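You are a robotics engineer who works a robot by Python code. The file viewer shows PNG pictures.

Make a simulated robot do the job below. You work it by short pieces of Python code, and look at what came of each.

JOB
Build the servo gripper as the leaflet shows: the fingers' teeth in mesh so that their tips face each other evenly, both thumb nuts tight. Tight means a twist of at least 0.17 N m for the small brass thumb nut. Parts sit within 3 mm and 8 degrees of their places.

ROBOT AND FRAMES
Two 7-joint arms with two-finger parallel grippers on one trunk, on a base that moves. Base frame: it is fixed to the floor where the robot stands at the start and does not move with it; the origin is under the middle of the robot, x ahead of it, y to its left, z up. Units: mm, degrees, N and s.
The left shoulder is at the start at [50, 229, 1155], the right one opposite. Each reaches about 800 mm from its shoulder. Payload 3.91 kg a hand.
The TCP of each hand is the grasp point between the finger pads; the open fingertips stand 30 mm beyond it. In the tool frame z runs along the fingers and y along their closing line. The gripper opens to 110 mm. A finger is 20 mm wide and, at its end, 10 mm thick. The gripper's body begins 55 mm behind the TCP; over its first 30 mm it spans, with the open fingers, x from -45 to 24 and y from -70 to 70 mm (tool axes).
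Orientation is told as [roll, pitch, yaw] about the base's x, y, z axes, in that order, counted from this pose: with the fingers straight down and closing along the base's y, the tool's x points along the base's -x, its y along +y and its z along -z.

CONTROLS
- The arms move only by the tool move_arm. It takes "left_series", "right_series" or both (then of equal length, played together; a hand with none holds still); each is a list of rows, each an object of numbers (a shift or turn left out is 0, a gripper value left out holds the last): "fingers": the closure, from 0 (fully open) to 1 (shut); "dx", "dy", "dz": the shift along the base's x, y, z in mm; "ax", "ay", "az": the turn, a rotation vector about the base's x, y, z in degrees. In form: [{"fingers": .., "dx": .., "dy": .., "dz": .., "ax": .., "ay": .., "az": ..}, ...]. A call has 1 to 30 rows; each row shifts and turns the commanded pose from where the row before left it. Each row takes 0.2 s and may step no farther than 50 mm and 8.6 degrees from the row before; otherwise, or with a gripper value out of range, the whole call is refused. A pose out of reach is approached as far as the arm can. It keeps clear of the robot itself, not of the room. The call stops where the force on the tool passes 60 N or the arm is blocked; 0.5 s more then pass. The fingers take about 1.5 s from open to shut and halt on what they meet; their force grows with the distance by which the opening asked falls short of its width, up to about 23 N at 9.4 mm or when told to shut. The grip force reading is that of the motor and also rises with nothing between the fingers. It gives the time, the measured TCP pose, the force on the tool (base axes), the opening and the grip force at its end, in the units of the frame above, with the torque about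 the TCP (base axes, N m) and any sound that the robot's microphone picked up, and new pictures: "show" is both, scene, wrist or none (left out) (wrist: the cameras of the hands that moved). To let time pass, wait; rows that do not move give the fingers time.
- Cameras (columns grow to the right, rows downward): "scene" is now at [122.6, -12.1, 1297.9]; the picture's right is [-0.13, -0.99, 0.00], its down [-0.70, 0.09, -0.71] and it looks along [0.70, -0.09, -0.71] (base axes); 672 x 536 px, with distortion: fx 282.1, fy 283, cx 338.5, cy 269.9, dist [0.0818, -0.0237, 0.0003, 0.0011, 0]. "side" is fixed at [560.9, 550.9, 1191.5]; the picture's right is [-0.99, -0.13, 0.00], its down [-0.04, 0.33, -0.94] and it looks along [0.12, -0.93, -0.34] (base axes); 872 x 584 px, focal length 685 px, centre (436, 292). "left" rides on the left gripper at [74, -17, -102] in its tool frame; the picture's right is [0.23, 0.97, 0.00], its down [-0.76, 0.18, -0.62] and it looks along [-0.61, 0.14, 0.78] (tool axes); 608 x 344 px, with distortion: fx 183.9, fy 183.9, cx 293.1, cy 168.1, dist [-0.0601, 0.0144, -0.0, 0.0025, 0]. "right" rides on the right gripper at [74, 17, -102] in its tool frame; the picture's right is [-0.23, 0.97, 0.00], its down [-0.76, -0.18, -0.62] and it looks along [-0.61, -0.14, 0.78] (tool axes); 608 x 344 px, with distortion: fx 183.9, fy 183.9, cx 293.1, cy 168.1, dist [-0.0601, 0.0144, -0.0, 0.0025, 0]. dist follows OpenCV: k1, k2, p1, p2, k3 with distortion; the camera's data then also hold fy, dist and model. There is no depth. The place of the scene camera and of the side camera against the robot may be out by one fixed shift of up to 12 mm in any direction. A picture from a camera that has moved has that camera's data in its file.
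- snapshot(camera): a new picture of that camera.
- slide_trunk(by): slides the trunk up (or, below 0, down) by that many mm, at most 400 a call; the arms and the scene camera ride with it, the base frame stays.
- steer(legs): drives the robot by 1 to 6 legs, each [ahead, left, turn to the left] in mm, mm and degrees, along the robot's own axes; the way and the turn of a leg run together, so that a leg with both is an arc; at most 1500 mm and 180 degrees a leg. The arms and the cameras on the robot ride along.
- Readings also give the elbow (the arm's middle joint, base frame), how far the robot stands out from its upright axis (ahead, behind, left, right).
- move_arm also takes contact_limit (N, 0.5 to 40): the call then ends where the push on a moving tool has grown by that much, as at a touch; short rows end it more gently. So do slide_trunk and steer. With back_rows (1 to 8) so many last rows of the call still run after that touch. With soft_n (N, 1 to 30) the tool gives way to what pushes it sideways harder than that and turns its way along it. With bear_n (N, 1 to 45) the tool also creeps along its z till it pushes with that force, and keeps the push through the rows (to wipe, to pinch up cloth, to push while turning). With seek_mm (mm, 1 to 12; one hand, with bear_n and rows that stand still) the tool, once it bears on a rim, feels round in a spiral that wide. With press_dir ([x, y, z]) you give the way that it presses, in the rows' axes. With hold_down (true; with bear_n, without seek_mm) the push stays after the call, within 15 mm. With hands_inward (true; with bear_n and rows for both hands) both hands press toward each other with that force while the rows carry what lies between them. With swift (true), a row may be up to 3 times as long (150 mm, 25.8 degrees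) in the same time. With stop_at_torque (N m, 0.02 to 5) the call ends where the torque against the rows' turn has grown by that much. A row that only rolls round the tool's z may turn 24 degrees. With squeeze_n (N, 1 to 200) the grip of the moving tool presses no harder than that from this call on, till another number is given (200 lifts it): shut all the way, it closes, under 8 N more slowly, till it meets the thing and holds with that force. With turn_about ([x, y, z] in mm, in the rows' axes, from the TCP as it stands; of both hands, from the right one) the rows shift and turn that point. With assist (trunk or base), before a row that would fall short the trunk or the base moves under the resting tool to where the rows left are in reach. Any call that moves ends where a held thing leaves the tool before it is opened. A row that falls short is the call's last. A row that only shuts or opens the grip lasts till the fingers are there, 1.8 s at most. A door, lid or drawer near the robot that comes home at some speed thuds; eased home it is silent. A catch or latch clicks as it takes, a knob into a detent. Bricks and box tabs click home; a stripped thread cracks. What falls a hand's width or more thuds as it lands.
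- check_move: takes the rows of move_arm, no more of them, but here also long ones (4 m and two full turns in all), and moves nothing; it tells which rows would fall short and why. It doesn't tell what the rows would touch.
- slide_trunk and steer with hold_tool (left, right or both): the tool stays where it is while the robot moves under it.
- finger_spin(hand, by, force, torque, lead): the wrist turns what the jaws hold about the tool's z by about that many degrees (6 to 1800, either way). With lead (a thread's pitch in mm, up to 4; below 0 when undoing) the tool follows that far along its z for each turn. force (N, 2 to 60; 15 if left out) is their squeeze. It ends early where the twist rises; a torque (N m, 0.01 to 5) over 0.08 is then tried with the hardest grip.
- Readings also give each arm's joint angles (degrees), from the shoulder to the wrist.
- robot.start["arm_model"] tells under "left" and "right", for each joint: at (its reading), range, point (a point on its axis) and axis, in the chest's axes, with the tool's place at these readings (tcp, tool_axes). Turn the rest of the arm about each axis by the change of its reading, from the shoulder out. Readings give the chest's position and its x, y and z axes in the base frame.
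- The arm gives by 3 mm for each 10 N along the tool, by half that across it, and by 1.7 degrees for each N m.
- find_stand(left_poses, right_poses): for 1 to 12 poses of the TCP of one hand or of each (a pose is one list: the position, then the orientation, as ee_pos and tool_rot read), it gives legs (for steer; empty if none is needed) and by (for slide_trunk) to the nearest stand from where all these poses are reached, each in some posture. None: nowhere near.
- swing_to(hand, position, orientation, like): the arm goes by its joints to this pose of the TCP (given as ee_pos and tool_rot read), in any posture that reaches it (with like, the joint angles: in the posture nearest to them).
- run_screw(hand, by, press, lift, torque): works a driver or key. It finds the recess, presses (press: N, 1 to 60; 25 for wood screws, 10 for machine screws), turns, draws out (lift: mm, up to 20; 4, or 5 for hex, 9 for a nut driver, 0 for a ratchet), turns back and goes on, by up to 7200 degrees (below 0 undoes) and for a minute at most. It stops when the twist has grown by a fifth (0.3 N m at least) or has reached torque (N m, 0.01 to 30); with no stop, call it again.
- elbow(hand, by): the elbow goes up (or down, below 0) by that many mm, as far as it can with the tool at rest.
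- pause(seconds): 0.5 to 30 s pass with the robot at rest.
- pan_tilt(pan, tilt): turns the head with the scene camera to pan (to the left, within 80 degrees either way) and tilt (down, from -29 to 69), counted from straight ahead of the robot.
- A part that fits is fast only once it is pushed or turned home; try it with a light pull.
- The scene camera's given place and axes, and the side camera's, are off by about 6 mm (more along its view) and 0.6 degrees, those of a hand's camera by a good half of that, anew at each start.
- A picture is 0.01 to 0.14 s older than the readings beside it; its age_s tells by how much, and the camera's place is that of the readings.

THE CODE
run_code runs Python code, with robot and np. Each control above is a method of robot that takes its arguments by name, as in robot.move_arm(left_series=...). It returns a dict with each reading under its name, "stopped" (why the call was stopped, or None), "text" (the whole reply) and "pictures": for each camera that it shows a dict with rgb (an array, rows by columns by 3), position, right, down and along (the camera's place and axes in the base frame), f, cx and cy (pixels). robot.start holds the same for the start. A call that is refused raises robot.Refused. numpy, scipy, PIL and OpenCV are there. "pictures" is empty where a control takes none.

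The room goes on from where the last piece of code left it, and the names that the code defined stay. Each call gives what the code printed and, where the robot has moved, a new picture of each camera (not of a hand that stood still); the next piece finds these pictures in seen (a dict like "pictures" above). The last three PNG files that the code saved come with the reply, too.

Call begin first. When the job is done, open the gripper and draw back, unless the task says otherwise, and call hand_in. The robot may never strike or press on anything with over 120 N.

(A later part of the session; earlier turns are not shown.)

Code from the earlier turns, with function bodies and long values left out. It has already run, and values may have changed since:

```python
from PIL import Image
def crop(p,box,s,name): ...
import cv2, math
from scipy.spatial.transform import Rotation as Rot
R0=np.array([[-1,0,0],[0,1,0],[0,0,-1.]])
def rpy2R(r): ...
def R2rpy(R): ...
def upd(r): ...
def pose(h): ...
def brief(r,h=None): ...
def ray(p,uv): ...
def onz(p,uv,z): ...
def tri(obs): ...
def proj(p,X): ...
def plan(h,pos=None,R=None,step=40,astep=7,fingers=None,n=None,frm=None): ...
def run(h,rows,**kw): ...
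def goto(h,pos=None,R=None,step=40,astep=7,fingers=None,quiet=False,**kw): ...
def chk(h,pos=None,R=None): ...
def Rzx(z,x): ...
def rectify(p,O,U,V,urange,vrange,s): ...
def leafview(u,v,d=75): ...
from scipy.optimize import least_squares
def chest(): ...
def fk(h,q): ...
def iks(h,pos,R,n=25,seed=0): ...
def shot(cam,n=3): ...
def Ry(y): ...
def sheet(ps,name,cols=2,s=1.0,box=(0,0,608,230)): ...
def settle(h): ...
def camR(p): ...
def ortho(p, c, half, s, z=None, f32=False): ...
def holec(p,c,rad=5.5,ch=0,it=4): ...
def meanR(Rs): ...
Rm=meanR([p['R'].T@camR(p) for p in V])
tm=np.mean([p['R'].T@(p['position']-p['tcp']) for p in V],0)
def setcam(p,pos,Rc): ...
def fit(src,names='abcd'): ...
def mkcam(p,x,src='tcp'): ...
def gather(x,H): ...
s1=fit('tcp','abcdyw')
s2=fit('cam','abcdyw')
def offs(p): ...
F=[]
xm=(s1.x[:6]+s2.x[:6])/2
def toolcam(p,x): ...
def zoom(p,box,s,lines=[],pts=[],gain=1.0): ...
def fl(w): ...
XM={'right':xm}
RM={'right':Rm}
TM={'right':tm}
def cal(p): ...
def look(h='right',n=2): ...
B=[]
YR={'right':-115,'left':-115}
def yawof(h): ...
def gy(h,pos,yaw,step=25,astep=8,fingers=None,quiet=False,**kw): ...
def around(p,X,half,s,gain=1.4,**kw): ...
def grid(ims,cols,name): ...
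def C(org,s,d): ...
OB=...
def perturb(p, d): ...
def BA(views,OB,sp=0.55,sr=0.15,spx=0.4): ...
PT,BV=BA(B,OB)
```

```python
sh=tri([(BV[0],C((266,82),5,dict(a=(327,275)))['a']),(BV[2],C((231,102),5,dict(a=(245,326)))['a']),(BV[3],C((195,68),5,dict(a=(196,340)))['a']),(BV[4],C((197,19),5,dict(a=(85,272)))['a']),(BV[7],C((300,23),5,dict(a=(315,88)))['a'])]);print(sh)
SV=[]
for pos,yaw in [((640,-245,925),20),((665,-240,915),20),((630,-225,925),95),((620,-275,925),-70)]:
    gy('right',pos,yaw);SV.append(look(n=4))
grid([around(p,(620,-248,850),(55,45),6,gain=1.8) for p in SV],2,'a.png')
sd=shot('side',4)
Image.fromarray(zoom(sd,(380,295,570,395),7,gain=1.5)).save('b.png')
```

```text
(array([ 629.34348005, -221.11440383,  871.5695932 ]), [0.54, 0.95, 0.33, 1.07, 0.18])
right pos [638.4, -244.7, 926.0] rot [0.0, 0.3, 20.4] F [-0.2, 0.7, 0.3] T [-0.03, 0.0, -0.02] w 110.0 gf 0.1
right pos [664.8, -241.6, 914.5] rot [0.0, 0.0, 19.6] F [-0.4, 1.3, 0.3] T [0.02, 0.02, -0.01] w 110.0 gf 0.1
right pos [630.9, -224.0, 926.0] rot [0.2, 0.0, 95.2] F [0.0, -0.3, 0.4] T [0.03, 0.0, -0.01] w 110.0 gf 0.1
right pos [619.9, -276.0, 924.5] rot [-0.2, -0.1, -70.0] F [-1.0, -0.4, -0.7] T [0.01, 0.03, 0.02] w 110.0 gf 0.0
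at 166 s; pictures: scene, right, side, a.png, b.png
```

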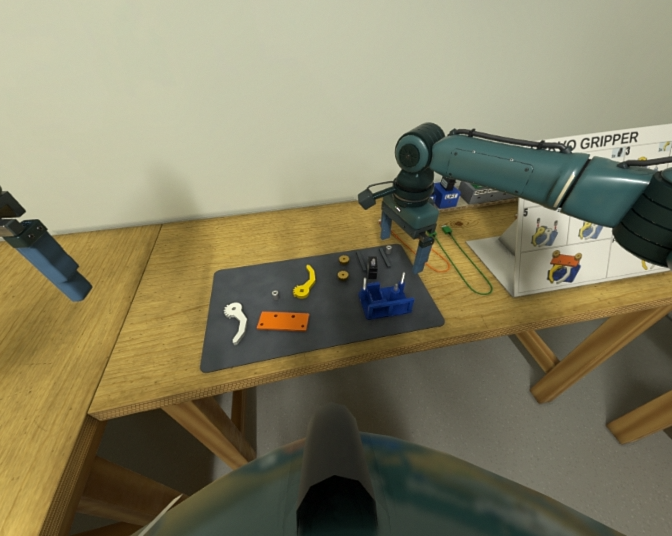

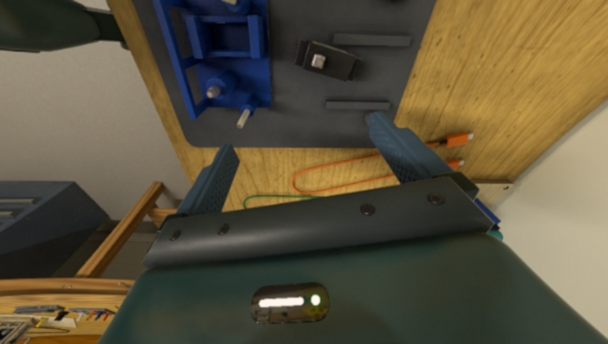

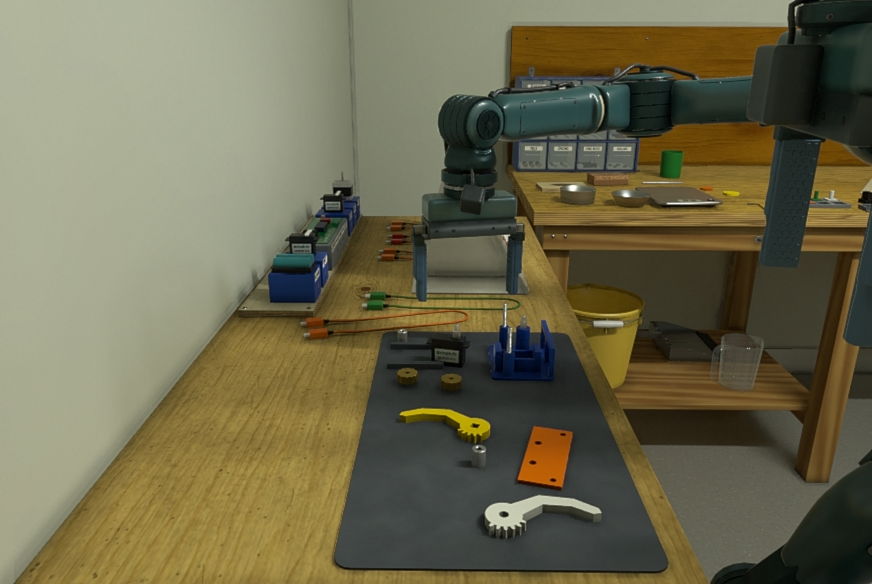

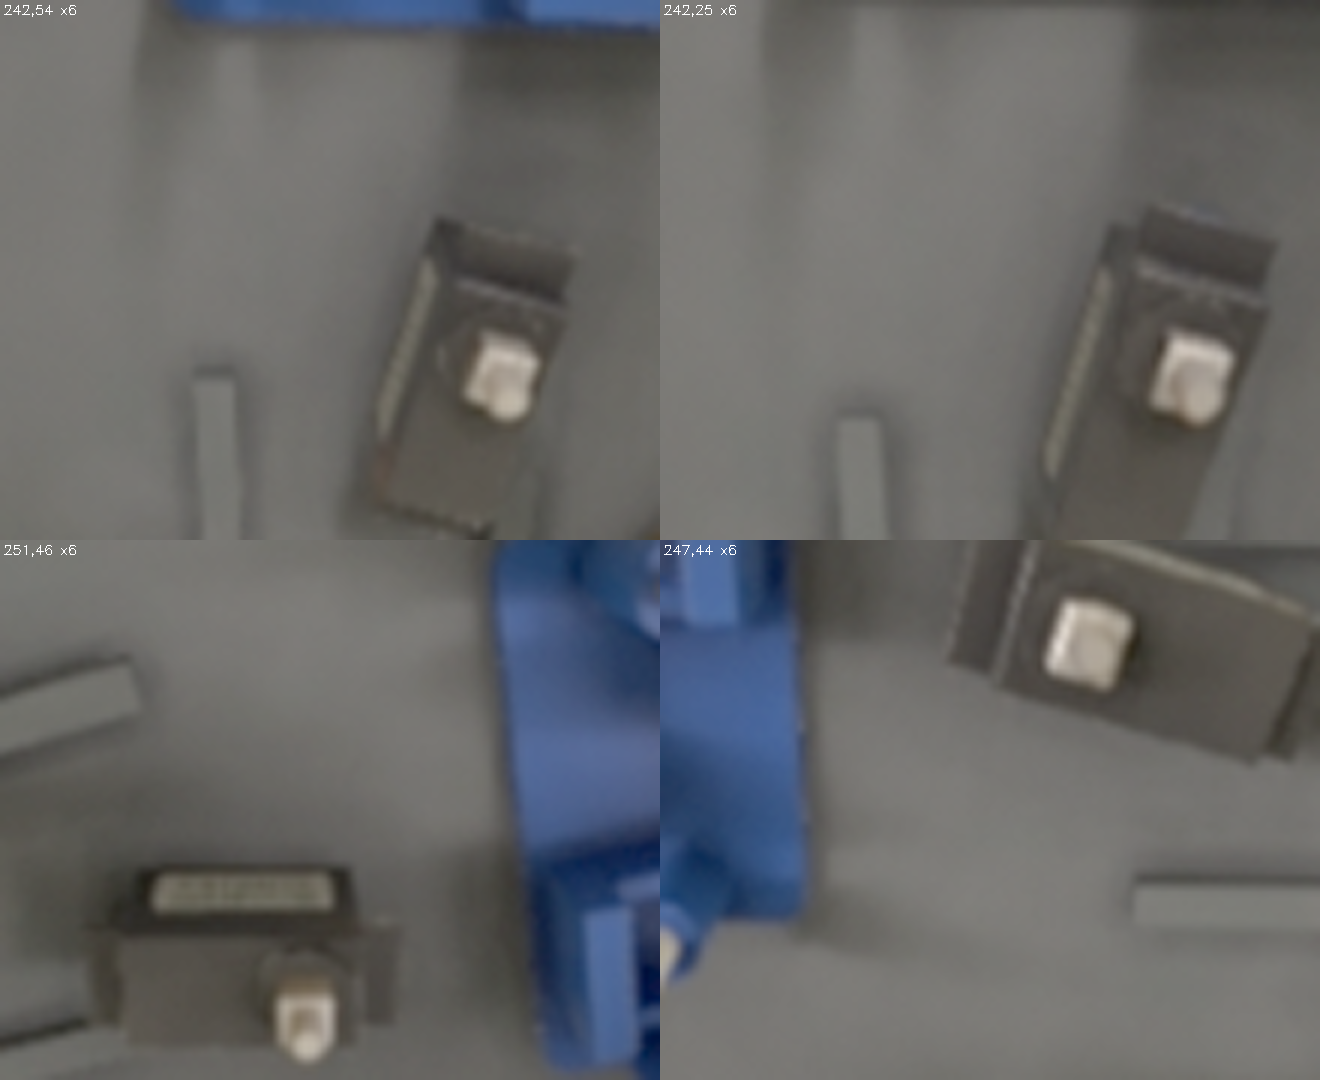

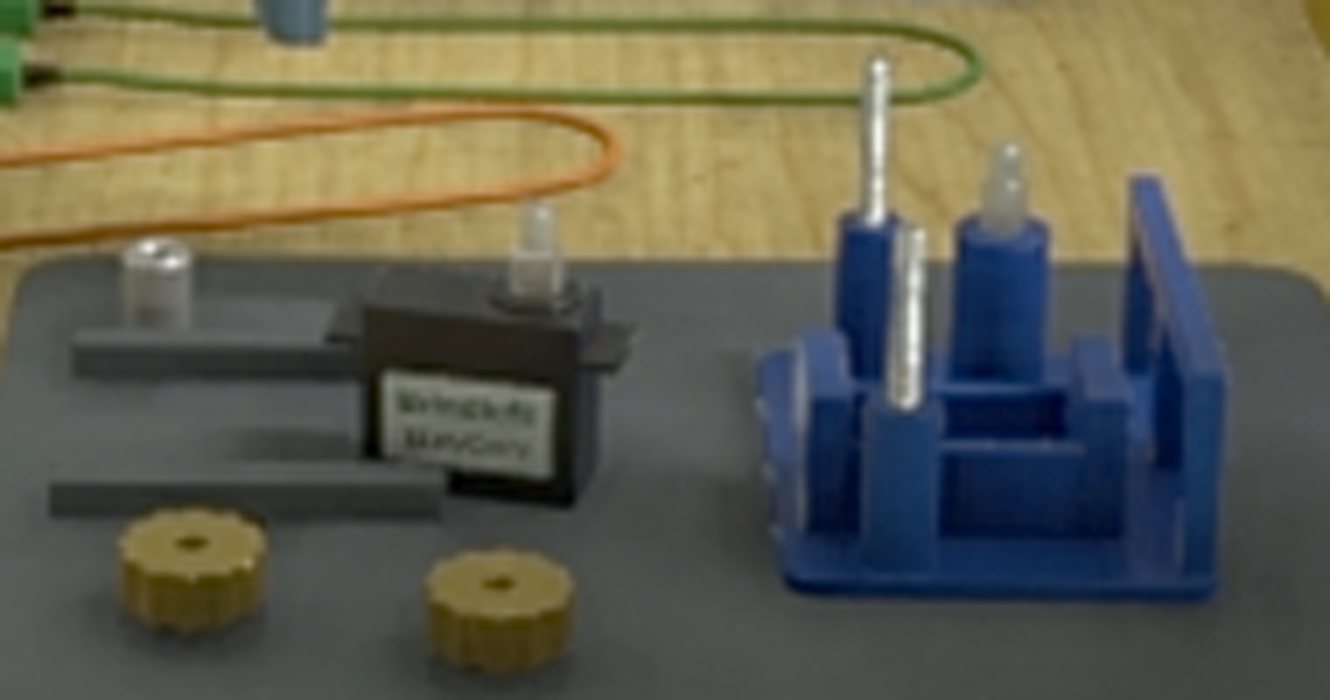

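```python
OS={0:C((242,54),6,dict(TFR=(460,279),TFL=(567,306),EFR=(463,226),EFL=(577,252),BFR=(437,217),SH=(507,398))),
1:C((242,25),6,dict(TFR=(479,259),TFL=(609,295),EFR=(488,205),EFL=(620,240),BFR=(452,224),SH=(542,398))),
2:C((251,46),6,dict(TFR=(357,394),TFL=(356,503),TBL=(128,505),TBR=(122,395),EFR=(400,385),EFL=(396,484),BFR=(350,326),SH=(308,502))),
3:C((247,44),6,dict(TFR=(338,145),TBR=(595,222),TBL=(650,82),EFR=(289,121),SH=(432,113)))}
PS,SVc=BA(SV,OS)
for n,v in PS.items(): print(n,v.round(1))
# side camera
sidepts=C((380,295),7,dict(PR=(877,60),PL=(911,230),PIN=(1010,147),BOSS=(1002,228),SH=(539,203),WRo=(1160,176),WLo=(1226,374),Boq=(812,398),Biq=(851,398),Fiq=(1088,400),Foq=(1130,400)))
W3={**PT,'SH':PS['SH']}
Hm=(s1.x[6:]+s2.x[6:]).reshape(-1,3)/2;H0=dict(zip('abcdyw',Hm))
for nm in 'abcdyw':
    W3[nm]=H0[nm]
sp0=dict(a=(563,434.5),b=(538.2,442.8),c=(532.6,462.3),d=(552.9,480),y=(475,425.7),w=(504,514))
sidepts.update(sp0)
def fs(d): 
    q=perturb(sd,d);return np.r_[np.concatenate([proj(q,W3[n])[0]-sidepts[n] for n in sidepts])/0.6,d[:3]/8,d[3:]/0.6]
s=least_squares(fs,np.zeros(6),loss='soft_l1');DS=s.x;print(DS.round(2));print({n:(s.fun[2*i:2*i+2]*0.6).round(1).tolist() for i,n in enumerate(sidepts)})
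def side(n=2): return perturb(shot('side',n),DS)
print(H0)
```

```text
rms 0.76
[[-0.04  0.11  0.06  0.    0.01 -0.01]
 [ 0.95 -0.24 -0.   -0.01 -0.04 -0.  ]
 [-0.08 -0.02  0.02 -0.   -0.02  0.03]
 [-0.48  0.13 -0.07  0.01  0.06  0.01]]
BFR [ 617.  -229.   818.7]
EFL [ 612.4 -209.2  846.9]
EFR [ 610.5 -228.   847.3]
SH [ 627.8 -221.   872.8]
TBL [ 659.2 -215.7  854.1]
TBR [ 656.8 -234.8  852.9]
TFL [ 619.3 -210.1  852.8]
TFR [ 617.5 -228.8  852.2]
[-1.43 10.83 14.13  0.66  0.41 -0.23]
{'PR': [-0.2, -1.5], 'PL': [-0.0, -0.3], 'PIN': [-0.4, -0.4], 'BOSS': [0.2, 0.9], 'SH': [0.1, 0.3], 'WRo': [0.3, -2.3], 'WLo': [1.3, 1.0], 'Boq': [-1.2, 0.4], 'Biq': [-0.2, 0.8], 'Fiq': [0.2, 2.1], 'Foq': [0.7, 1.7], 'a': [-0.1, -1.6], 'b': [-0.2, -1.3], 'c': [0.1, -0.6], 'd': [0.1, 0.1], 'y': [-0.4, -1.2], 'w': [0.1, 1.8]}
{'a': array([502.25027395, -59.99494127, 826.04525395]), 'b': array([527.85123375, -40.63647573, 825.89242478]), 'c': array([533.57158815,  -4.55877987, 825.84210073]), 'd': array([515.29990023,  22.07702115, 825.64259136]), 'y': array([593.10148792, -58.74353993, 829.44186904]), 'w': array([558.37618842,  83.42104765, 829.6850919 ])}
at 166 s; pictures: none, as the robot has not moved
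```

```python
def onplane(p,uv,n,d):
    o,w=ray(p,uv);n=np.array(n,float);return o+w*(d-o@n)/(w@n)
tc=toolcam(F[2],xm)
for uv in [(930,115),(1005,280),(1085,288),(1170,470),(130,290),(80,460),(5,495)]:
    print(onplane(tc,C((245,110),10,dict(a=uv))['a'],(1,0,0),10).round(1)-np.array([0,np.sign(uv[0]-500)*21.9,0]))
gy('right',(560,-200,940),0,fingers=0.97)
gy('right',(535,-120,940),0)
gy('right',(535,-120,865),0)
r=upd(robot.move_arm(right_series=[dict(dz=-1)]*22,contact_limit=3));brief(r,'right');print(r['text'])
r=upd(robot.pause(seconds=0.5));brief(r,'right')
p=cal(shot('right'));print(p['tcp'])
sdp=side()
def toolpts(p,X): return np.array(X)@p['R'].T+p['tcp']
Image.fromarray(around(sdp,p['tcp']+[0,0,-20],(60,50),7,lines=[toolpts(p,L) for L in fl(3)])).save('a.png')
r=upd(robot.move_arm(right_series=[dict(dz=5),dict(dz=20),dict(dz=30),dict(dz=30)]))
```

```text
[10.  10.2 28.2]
[10.  10.2  2.8]
[10.  14.7 -0. ]
[ 10.   14.2 -20. ]
[ 10.  -10.1  27.5]
[10.  -9.9  3.5]
[ 10.  -15.    0.9]
right pos [558.3, -199.0, 940.7] rot [0.0, 0.1, 0.3] F [0.2, -0.6, 0.4] T [-0.03, 0.04, 0.0] w 3.2 gf 0.0
right pos [536.4, -118.2, 941.3] rot [-0.1, 0.4, 0.1] F [0.1, -0.5, 0.1] T [0.02, 0.02, -0.04] w 3.2 gf 0.1
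right pos [533.6, -120.8, 864.0] rot [-0.2, -0.2, -0.4] F [-0.6, 0.3, -0.2] T [-0.02, -0.02, -0.01] w 3.2 gf 0.0
right pos [535.6, -121.8, 851.9] rot [-0.1, -0.2, -0.4] F [0.6, 0.2, 0.0] T [0.01, 0.0, 0.03] w 3.2 gf 0.0
STOPPED: stopped in row 13 (right hand): the force on the tool changed by as much as was asked; the commanded pose now lies on the row's line, as far along as the tool got
clock: 174.0
left_ee_pos: [400.6, 200.2, 1102.0]
left_tool_rot: [0.0, 0.0, -0.3]
left_contact_force: [-0.2, 0.0, 0.0]
left_ft_torque: [0.01, 0.04, 0.03]
left_grip_width: 109.9
left_grip_force: 0.1
left_joint angles: [102.2, 73.3, -75.0, 122.6, -71.9, 110.1, -126.9]
left_elbow: [219.5, 414.7, 1184.5]
right_ee_pos: [535.6, -121.8, 851.9]
right_tool_rot: [-0.1, -0.2, -0.4]
right_contact_force: [0.6, 0.2, 0.0]
right_ft_torque: [0.01, 0.0, 0.03]
right_grip_width: 3.2
right_grip_force: 0.0
right_joint angles: [77.2, 13.6, -92.9, 81.3, 78.2, -82.4, 69.1]
right_elbow: [406.4, -391.5, 1086.2]
right joints allow a turn about the tool's z of: [130.0, -240.0]
trunk travel left (down, up): [-376.0, 127.0]
robot x, y, heading: [54.1, -108.7, -0.1]
stands out: [519.0, 295.0, 586.0, 342.0]
chest position: [59.8, -107.0, 1156.0]
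chest axes: [[1.0, -0.0042, 0.0], [0.0042, 1.0, 0.0], [0.0, 0.0, 1.0]]
head pan, tilt: [-5.0, 45.0]
stopped in row 13 (right hand): the force on the tool changed by as much as was asked; the commanded pose now lies on the row's line, as far along as the tool got
right pos [535.6, -121.9, 851.9] rot [-0.1, -0.2, -0.4] F [0.6, -0.1, -0.8] T [0.04, -0.02, 0.0] w 3.2 gf 0.0
[ 535.48536783 -121.60924166  852.37908623]
at 176 s; pictures: scene, right, side, a.png
```

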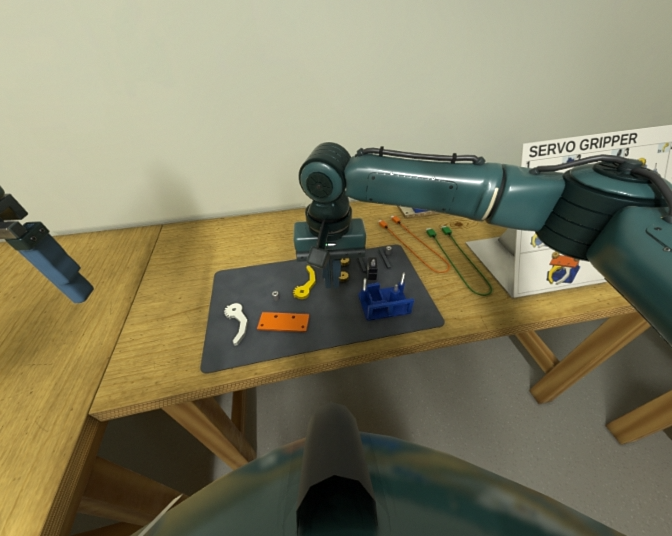

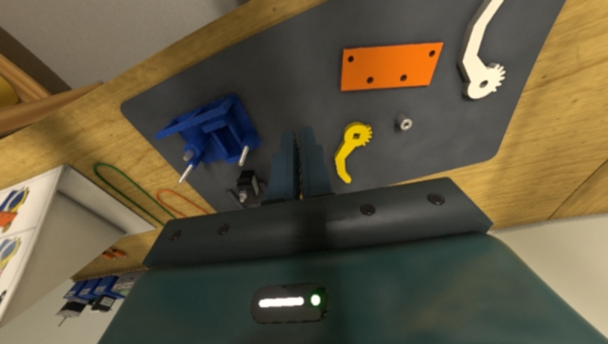

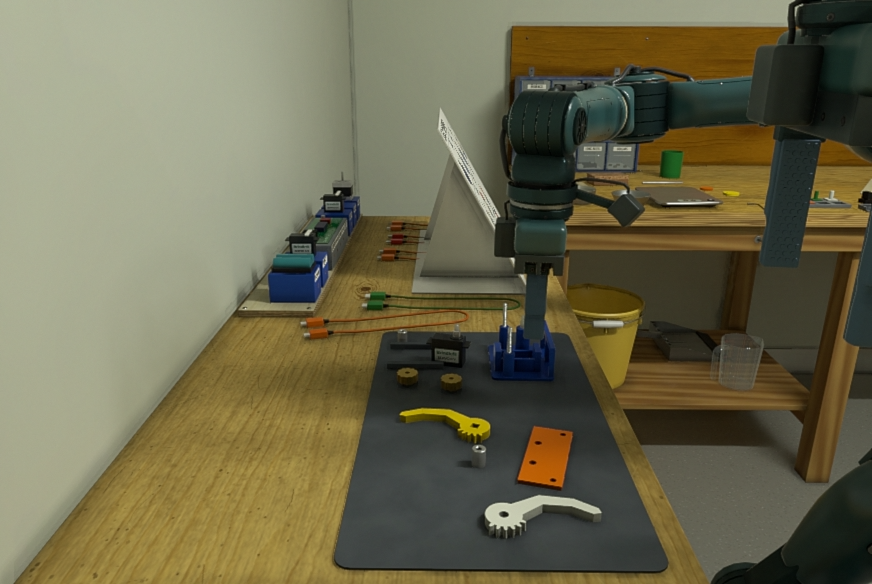

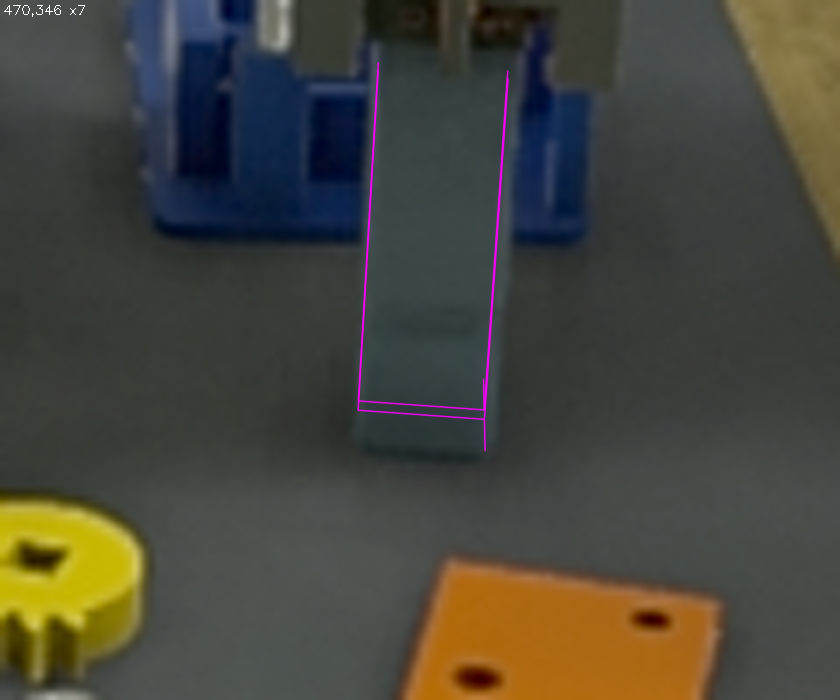

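```python
ZM=821.5
def Rz(a): return Rot.from_euler('z',a,degrees=True).as_matrix()
def place(Ls,o,yaw=0,R=None):
    R=Rz(yaw) if R is None else R
    return [np.array(L,float)@R.T+np.array(o,float) for L in Ls]
def rect(x0,x1,y0,y1,z): return np.array([[x0,y0,z],[x1,y0,z],[x1,y1,z],[x0,y1,z],[x0,y0,z]],float)
def circ(x,y,z,r,n=24):
    a=np.linspace(0,2*np.pi,n+1);return np.stack([x+r*np.cos(a),y+r*np.sin(a),np.full(n+1,z)],1)
# servo frame: origin at the middle of its top face, -x toward the shaft end
SERVO=[rect(-20,20,-9.7,9.7,0),rect(-27,-20,-9.7,9.7,-5.5),rect(20,27,-9.7,9.7,-5.5),rect(-20,20,-9.7,9.7,-33),circ(-10,0,19.5,2.3),rect(-14,-6,-4,4,10)]
def fg(w): return float(np.clip(1-w/110,0,1))
def tl(p): return [toolpts(p,L) for L in fl(p['w'])]
gy('right',(631.3,-221.4,935),-8,fingers=fg(44))
gy('right',(631.3,-221.4,905),-8)
p=look(n=4)
grid([around(p,(632,-222,850),(50,45),8,gain=1.8,lines=place(SERVO,(638.2,-222.4,853.5),-8)),around(p,(632,-222,850),(50,45),8,gain=1.8)],2,'a.png');print(p['tcp'])
```

```text
right pos [631.2, -222.2, 937.0] rot [0.5, -0.2, -7.8] F [-0.3, 0.1, 0.0] T [-0.01, 0.03, 0.01] w 43.4 gf 0.1
right pos [631.2, -219.4, 903.8] rot [-0.1, 0.2, -7.7] F [-0.2, -0.5, -0.5] T [-0.01, 0.02, -0.03] w 43.4 gf 0.0
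[ 630.68509467 -218.86535473  904.42299687]
at 179 s; pictures: scene, right, side, a.png
```

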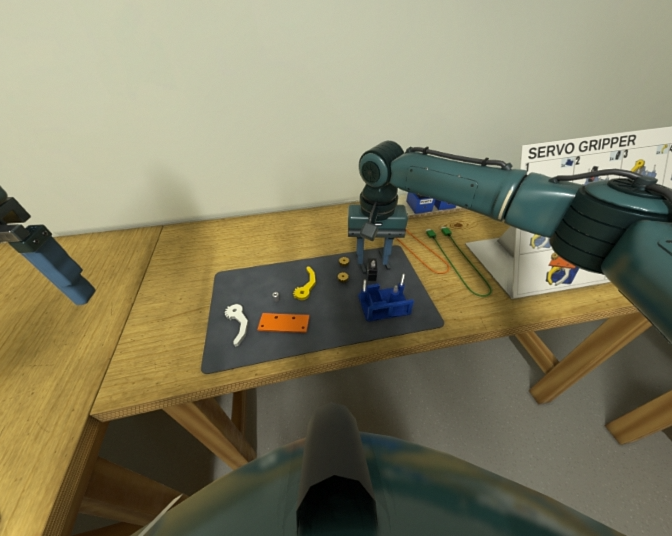

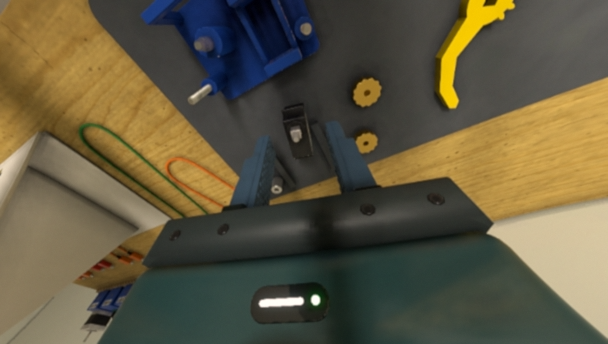

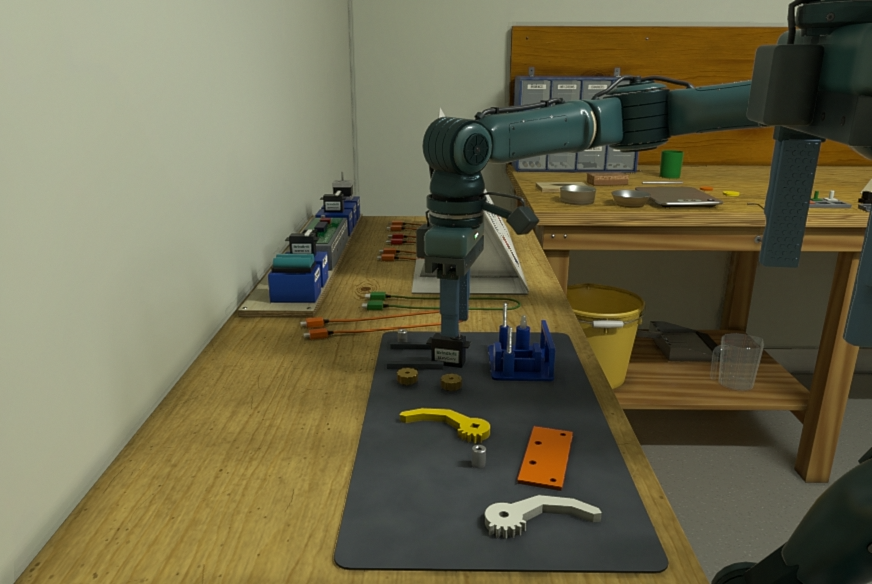

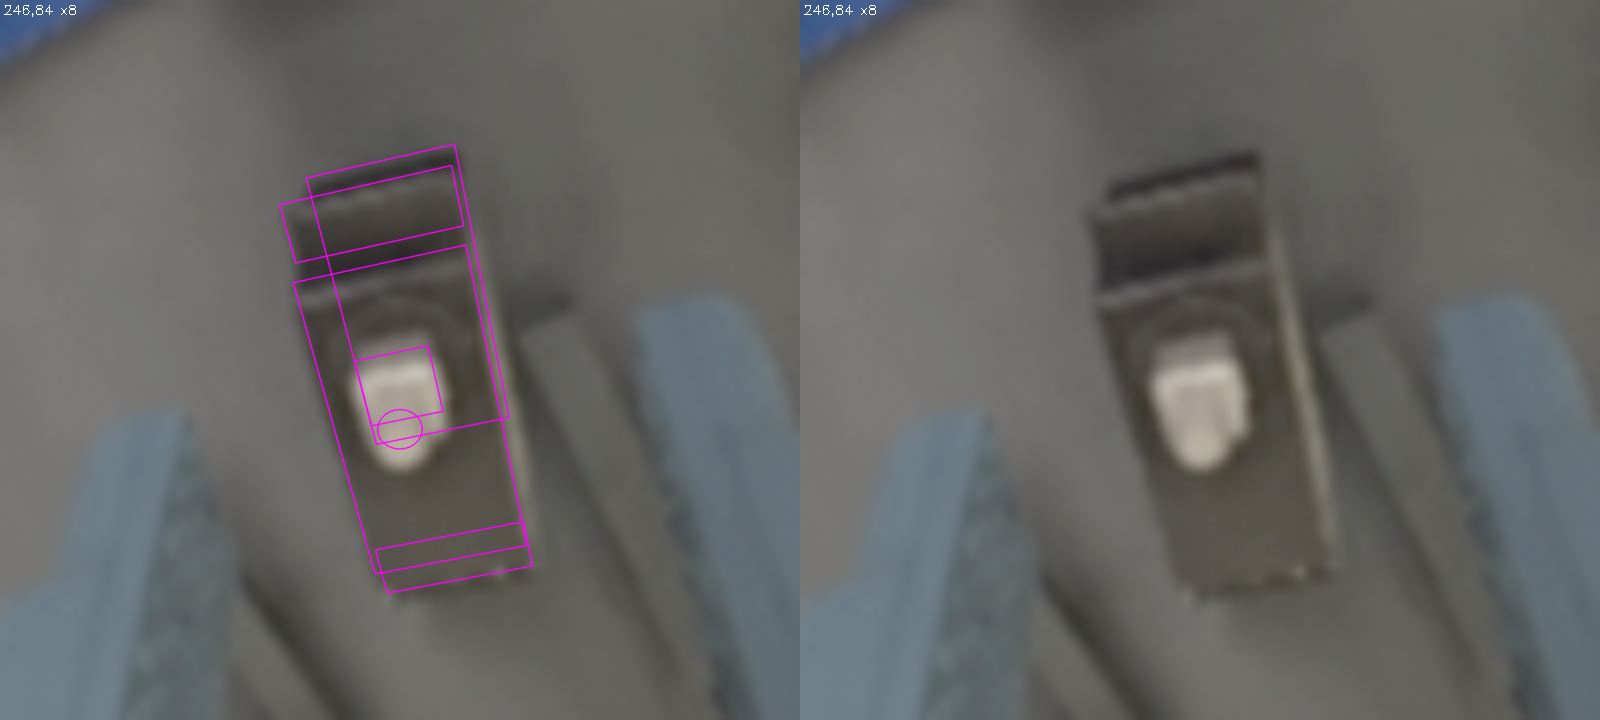

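```python
def rel(h,d=(0,0,0),rv=(0,0,0),n=1,fingers=None,hold=0,quiet=False,**kw):
    row=dict(dx=d[0]/n,dy=d[1]/n,dz=d[2]/n,ax=rv[0]/n,ay=rv[1]/n,az=rv[2]/n);row={k:float(v) for k,v in row.items()}
    if fingers is not None: row['fingers']=fingers
    r=upd(robot.move_arm(**{h+'_series':[row]*n+[{}]*hold},**kw))
    if not quiet or r['stopped']: brief(r,h)
    return r
def grip(h,w,**kw):
    r=upd(robot.move_arm(**{h+'_series':[dict(fingers=fg(w))]},**kw));brief(r,h);return r
tgt=np.array([631.8,-221.3,874.5])
rel('right',np.r_[(tgt-p['tcp'])[:2],0])
rel('right',(0,0,tgt[2]-p['tcp'][2]),n=6,contact_limit=4)
p=look(n=4);print(p['tcp'],R2rpy(p['R']))
sdp=side()
grid([around(p,(632,-222,850),(50,45),7,gain=1.8,lines=place(SERVO,(638.7,-222.3,855),-8)),around(sdp,(632,-222,850),(50,45),7,gain=1.8,lines=place(SERVO,(638.7,-222.3,855),-8))],2,'a.png')
```

```text
right pos [632.1, -223.0, 903.0] rot [-0.1, 0.2, -7.8] F [0.3, -0.2, 0.8] T [-0.01, -0.01, 0.02] w 43.4 gf 0.0
right pos [632.6, -223.3, 874.2] rot [-0.1, 0.2, -7.7] F [0.3, 0.7, 0.6] T [0.01, 0.02, -0.01] w 43.4 gf 0.0
[ 632.34779649 -222.77986841  873.23650449] [-0.08083873  0.18672352 -7.70141786]
at 181 s; pictures: scene, right, side, a.png
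```

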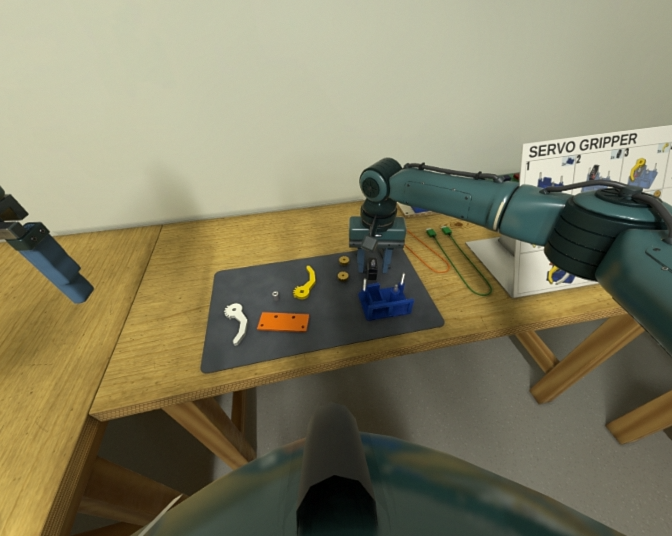

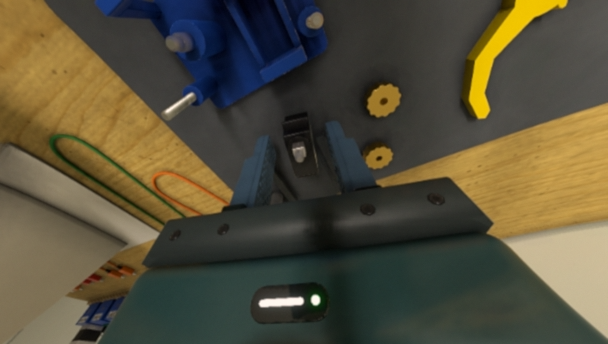

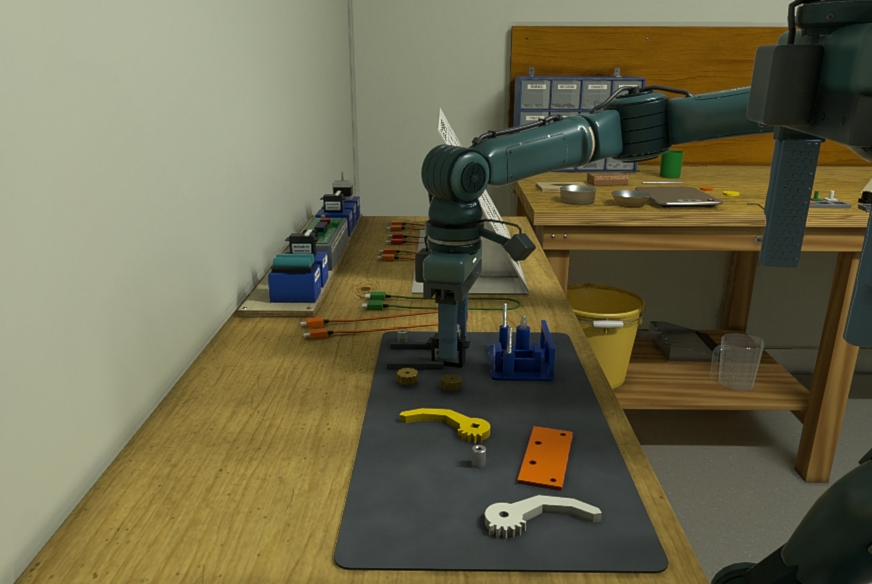

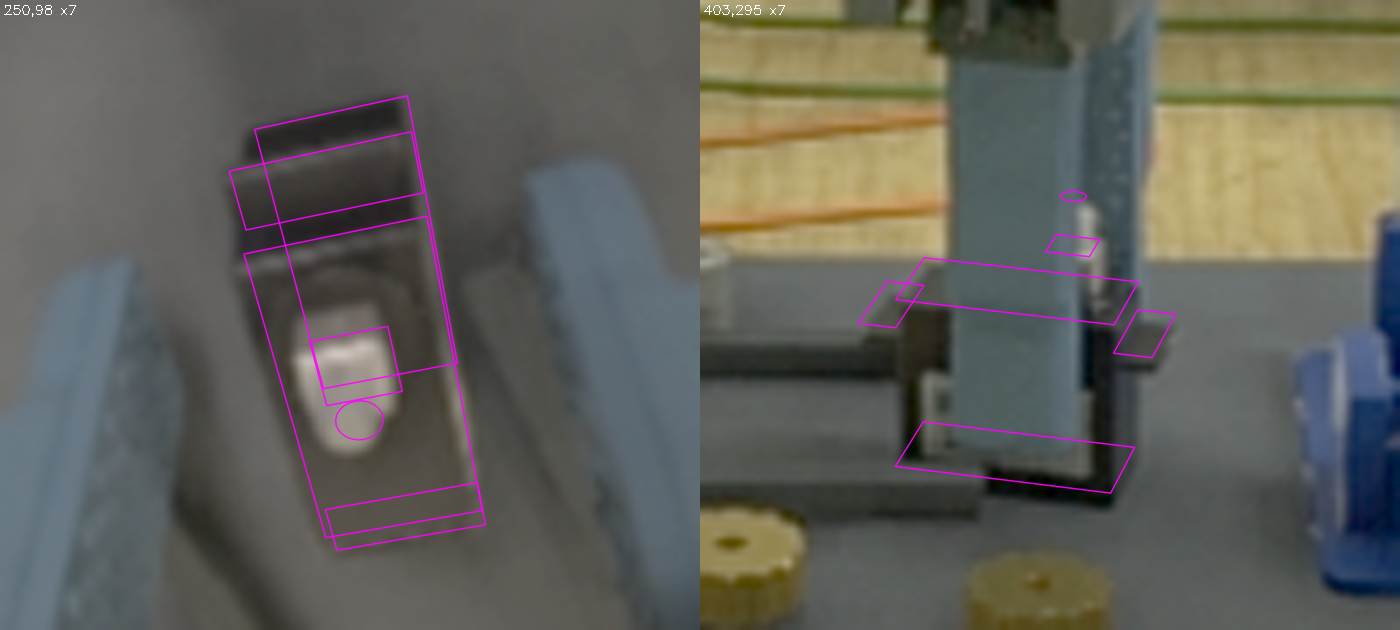

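```python
grip('right',0,squeeze_n=7)
grip('right',0,squeeze_n=200)
pg=look(n=4)
rel('right',(0,0,10),n=2);rel('right',(0,0,75),n=3)
p=look(n=4);print(p['tcp'],R2rpy(p['R']))
sdp=side(4)
def intool(p):
    h=p['cam'];x=XM[h]
    q=setcam(p,TM[h]+x[:3],RM[h]@Rot.from_rotvec(x[3:6],degrees=True).as_matrix())
    # hand frame: yaw-0 hand at the origin (x ahead, y left, z up)
    q=setcam(q,R0@q['position'],R0@camR(q));q['tcp']=np.zeros(3);q['R']=R0;return q
SERVO=[rect(-20,20,-10,10,0),rect(-27,-20,-10,10,-6),rect(20,27,-10,10,-6),rect(-20,20,-10,10,-33),circ(-10,0,20,2.5),rect(-14.5,-5.5,-4.5,4.5,10)]
so=np.array([7.5,0,-19.])
grid([around(intool(p),so,(50,45),7,gain=1.8,lines=place(SERVO,so)),around(sdp,p['tcp']+[0,0,-30],(50,45),7,gain=1.8,lines=place(SERVO,p['tcp']+Rz(-7.7)@so,-7.7))],2,'a.png')
```

```text
right pos [632.7, -222.1, 873.2] rot [0.0, 0.1, -7.9] F [-0.5, -0.5, -0.8] T [-0.02, -0.03, 0.01] w 19.8 gf 6.4
right pos [632.7, -222.1, 873.2] rot [0.0, 0.1, -7.9] F [0.4, 0.5, -0.1] T [0.04, 0.0, 0.0] w 19.1 gf 22.7
right pos [631.8, -222.9, 883.4] rot [-0.1, 0.1, -7.9] F [0.3, -0.5, -0.5] T [-0.03, 0.01, 0.02] w 19.0 gf 23.2
right pos [631.9, -224.2, 960.3] rot [-0.1, 0.1, -7.9] F [-0.2, 0.0, -0.5] T [0.0, 0.01, 0.02] w 19.0 gf 22.3
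[ 632.65760552 -223.44952139  959.75812468] [-9.80566178e-04  1.08417238e-01 -7.92983063e+00]
at 187 s; pictures: scene, right, side, a.png
```

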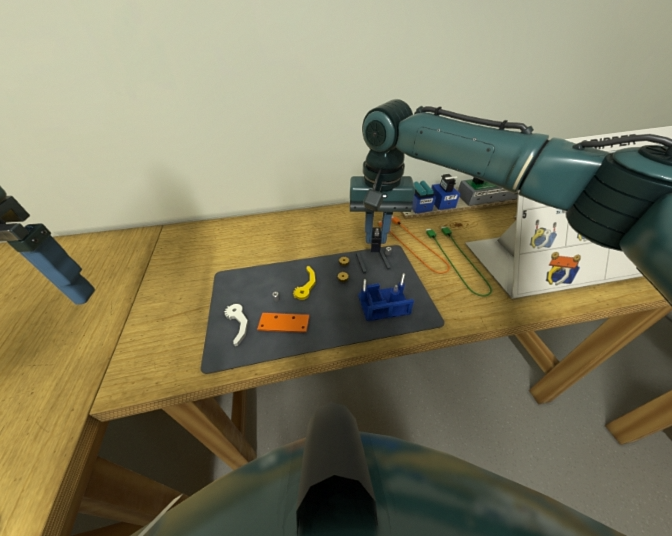

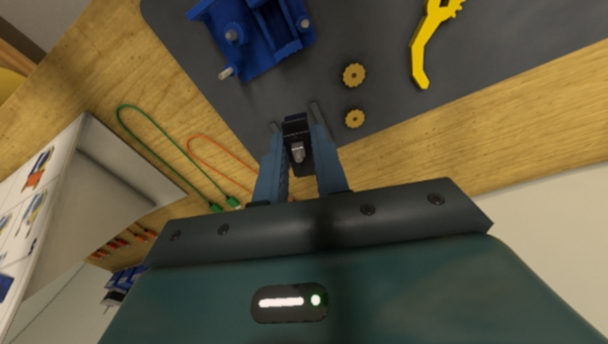

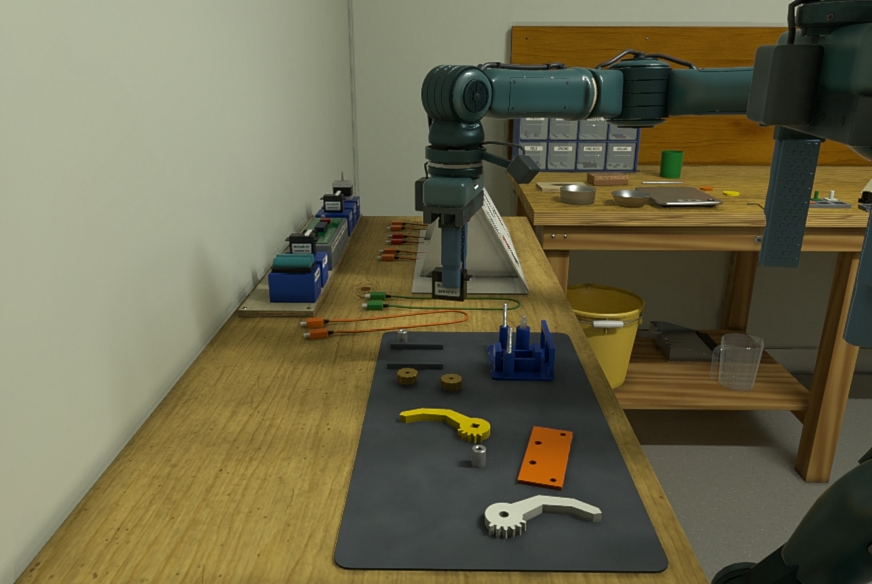

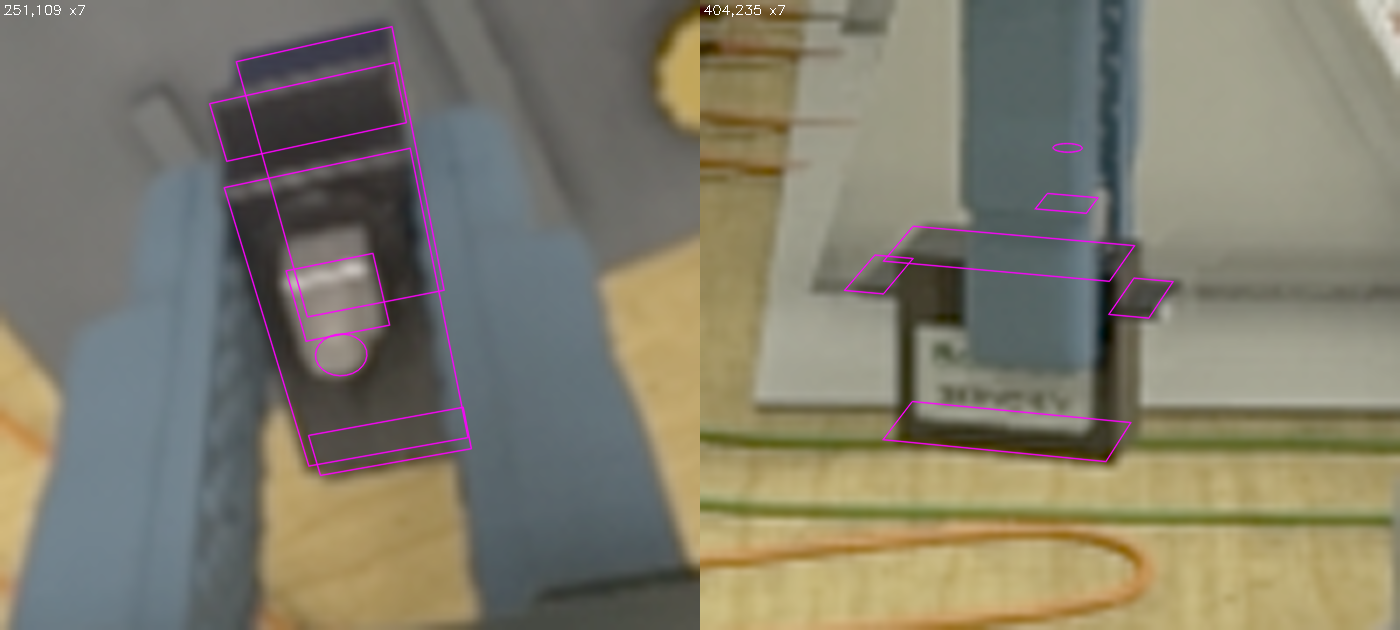

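```python
from scipy import ndimage as ndi
def linimg(p):
    if 'lin' not in p: p['lin']=(np.clip(p.get('f32',p['rgb']),0,255)/255.)**2.2
    return p['lin']
def samp(Ls,ds=1.5,trim=1.0):
    P_,T_=[],[]
    for L in Ls:
        L=np.array(L,float)
        curved=len(L)>10
        for a,b in zip(L[:-1],L[1:]):
            l=np.linalg.norm(b-a);t=(b-a)/l
            if curved: ss=[0.5]
            else:
                n=max(1,int(round((l-2*trim)/ds)));ss=(trim+(np.arange(n)+.5)/n*(l-2*trim))/l
            for s_ in ss: P_.append(a+(b-a)*s_);T_.append(t)
    return np.array(P_),np.array(T_)
def findedges(p,Pw,Tw,rng=2.5,thr=0.06,chan=None):
    q=proj(p,Pw);t=proj(p,Pw+0.3*Tw)-q;t/=np.linalg.norm(t,axis=1)[:,None]+1e-12;n=np.stack([-t[:,1],t[:,0]],1)
    s=np.arange(-rng-0.5,rng+0.51,0.25);im=linimg(p);H,W=im.shape[:2]
    xy=q[:,None,:]+s[None,:,None]*n[:,None,:]
    prof=np.stack([cv2.remap(im[...,c].astype(np.float32),xy[...,0].astype(np.float32),xy[...,1].astype(np.float32),cv2.INTER_CUBIC,borderMode=cv2.BORDER_REPLICATE) for c in range(3)],2)
    if chan is not None: prof=(prof@np.array(chan,float))[...,None]
    g=np.linalg.norm(prof[:,4:]-prof[:,:-4],axis=2);ss=s[2:-2]
    lev=np.linalg.norm(prof,axis=2).max(1)+0.01
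    k=np.argmax(g*np.exp(-0.5*(ss/rng)**2),1);k=np.clip(k,1,len(ss)-2);i=np.arange(len(q))
    for _ in range(2):
        k=np.clip(k+np.argmax(np.stack([g[i,k-1],g[i,k],g[i,k+1]]),0)-1,1,len(ss)-2)
    a,b,c=g[i,k-1],g[i,k],g[i,k+1];off=ss[k]+0.25*np.clip(0.5*(a-c)/(a-2*b+c-1e-12),-1,1)
    ok=(b/lev>thr)&(b>=a)&(b>=c)&(q[:,0]>2)&(q[:,0]<W-3)&(q[:,1]>2)&(q[:,1]<H-3)
    return q+off[:,None]*n,n,ok
def hidden(p,Pw):
    # points that my own fingers or palm cover
    if p.get('cam') not in('left','right'): return np.zeros(len(Pw),bool)
    X=(np.array(Pw)-p['tcp'])@p['R'];o=(p['position']-p['tcp'])@p['R'];w=p['w']/2;m=0.8
    bx=[((-45,-90,-120),(25,90,-52))]
    for sg in(1,-1):
        for (x0,y1,z0,z1) in[(10,10,0,30),(12,15.5,-55,3)]:
            ys=sorted([sg*(w+0.6),sg*(w+y1+m)]);bx.append(((-x0-m,ys[0],z0),(x0+m,ys[1],z1+m*0)))
    hid=np.zeros(len(X),bool);D=X-o
    for lo,hi in bx:
        with np.errstate(all='ignore'):
            t0=(np.array(lo)-o)/D;t1=(np.array(hi)-o)/D
        a=np.minimum(t0,t1).max(1);b=np.maximum(t0,t1).min(1);hid|=(a<b)&(a<0.999)&(b>0)
    return hid
def efit(model,x0,sig,rngs=(3,2,1.5,1.5),thr=0.06,chan=None,mask=None,verbose=True,spx=0.5):
    # model(x) -> list of (camera, points, tangents)
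    x=np.array(x0,float);x0=x.copy();sig=np.array(sig,float)
    for rng in rngs:
        M=[]
        for p,Pw,Tw in model(x):
            e,n,ok=findedges(p,Pw,Tw,rng,thr,chan);ok&=~hidden(p,Pw)
            if mask: ok&=~mask(p,Pw)
            M.append((e,n,ok))
        def f(x):
            out=[(((proj(p,Pw)-e)*n).sum(1)/spx)[ok] for (p,Pw,Tw),(e,n,ok) in zip(model(x),M)]
            out=np.concatenate(out);out=np.sign(out)*np.sqrt(np.log1p(out**2))*0.5
            return np.r_[out,(x-x0)/sig]
        s=least_squares(f,x,x_scale=np.minimum(sig,1));x=s.x
    if verbose:
        rr=np.concatenate([(((proj(p,Pw)-e)*n).sum(1))[ok] for (p,Pw,Tw),(e,n,ok) in zip(model(x),M)])
        print('edges',len(rr),'median px',np.median(np.abs(rr)).round(2))
    return x
# base frame: origin midway between shaft and pin, u away from the front wall, v to the left, z absolute
def baselines(q):
    pv,pl,ew,et,ze,pw,zs,rb,zb,pu,pp,rs,zp,wu0,wu1,wl,zw,sw,cu,cv_=q
    L=[rect(cu-pl-et,cu-pl,cv_-ew,cv_+ew,ze),rect(cu+pl,cu+pl+et,cv_-ew,cv_+ew,ze),circ(0,-pv,zb,rb),circ(pu,pp,zp,rs),circ(pu,-pp,zp,rs),rect(wu0,wu1,-wl,wl,zw)]
    for sg in(1,-1):
        L.append(np.array([[cu-pl+4,cv_+sg*pw,zs],[cu+pl-4,cv_+sg*pw,zs]]));L.append(np.array([[cu-pl+4,cv_+sg*(pw+sw),zs],[cu+pl-4,cv_+sg*(pw+sw),zs]]))
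    return L
q0=np.array([18.3,20.6,14.8,7.8,849,10.6,840,8.5,858.7,22.5,41.5,6,855,-32.5,-27,47,860,4,10,18.3])
bo=np.array([543.7,-234.3,0]);by=5.8
names='pv,pl,ew,et,ze,pw,zs,rb,zb,pu,pp,rs,zp,wu0,wu1,wl,zw,sw,cu,cv'.split(',')
grid([around(BV[i],(548,-235,850),(70,55),5,lines=place(baselines(q0),bo,by)) for i in(0,3,5,7)],2,'a.png')
```

```text
at 187 s; pictures: a.png
```

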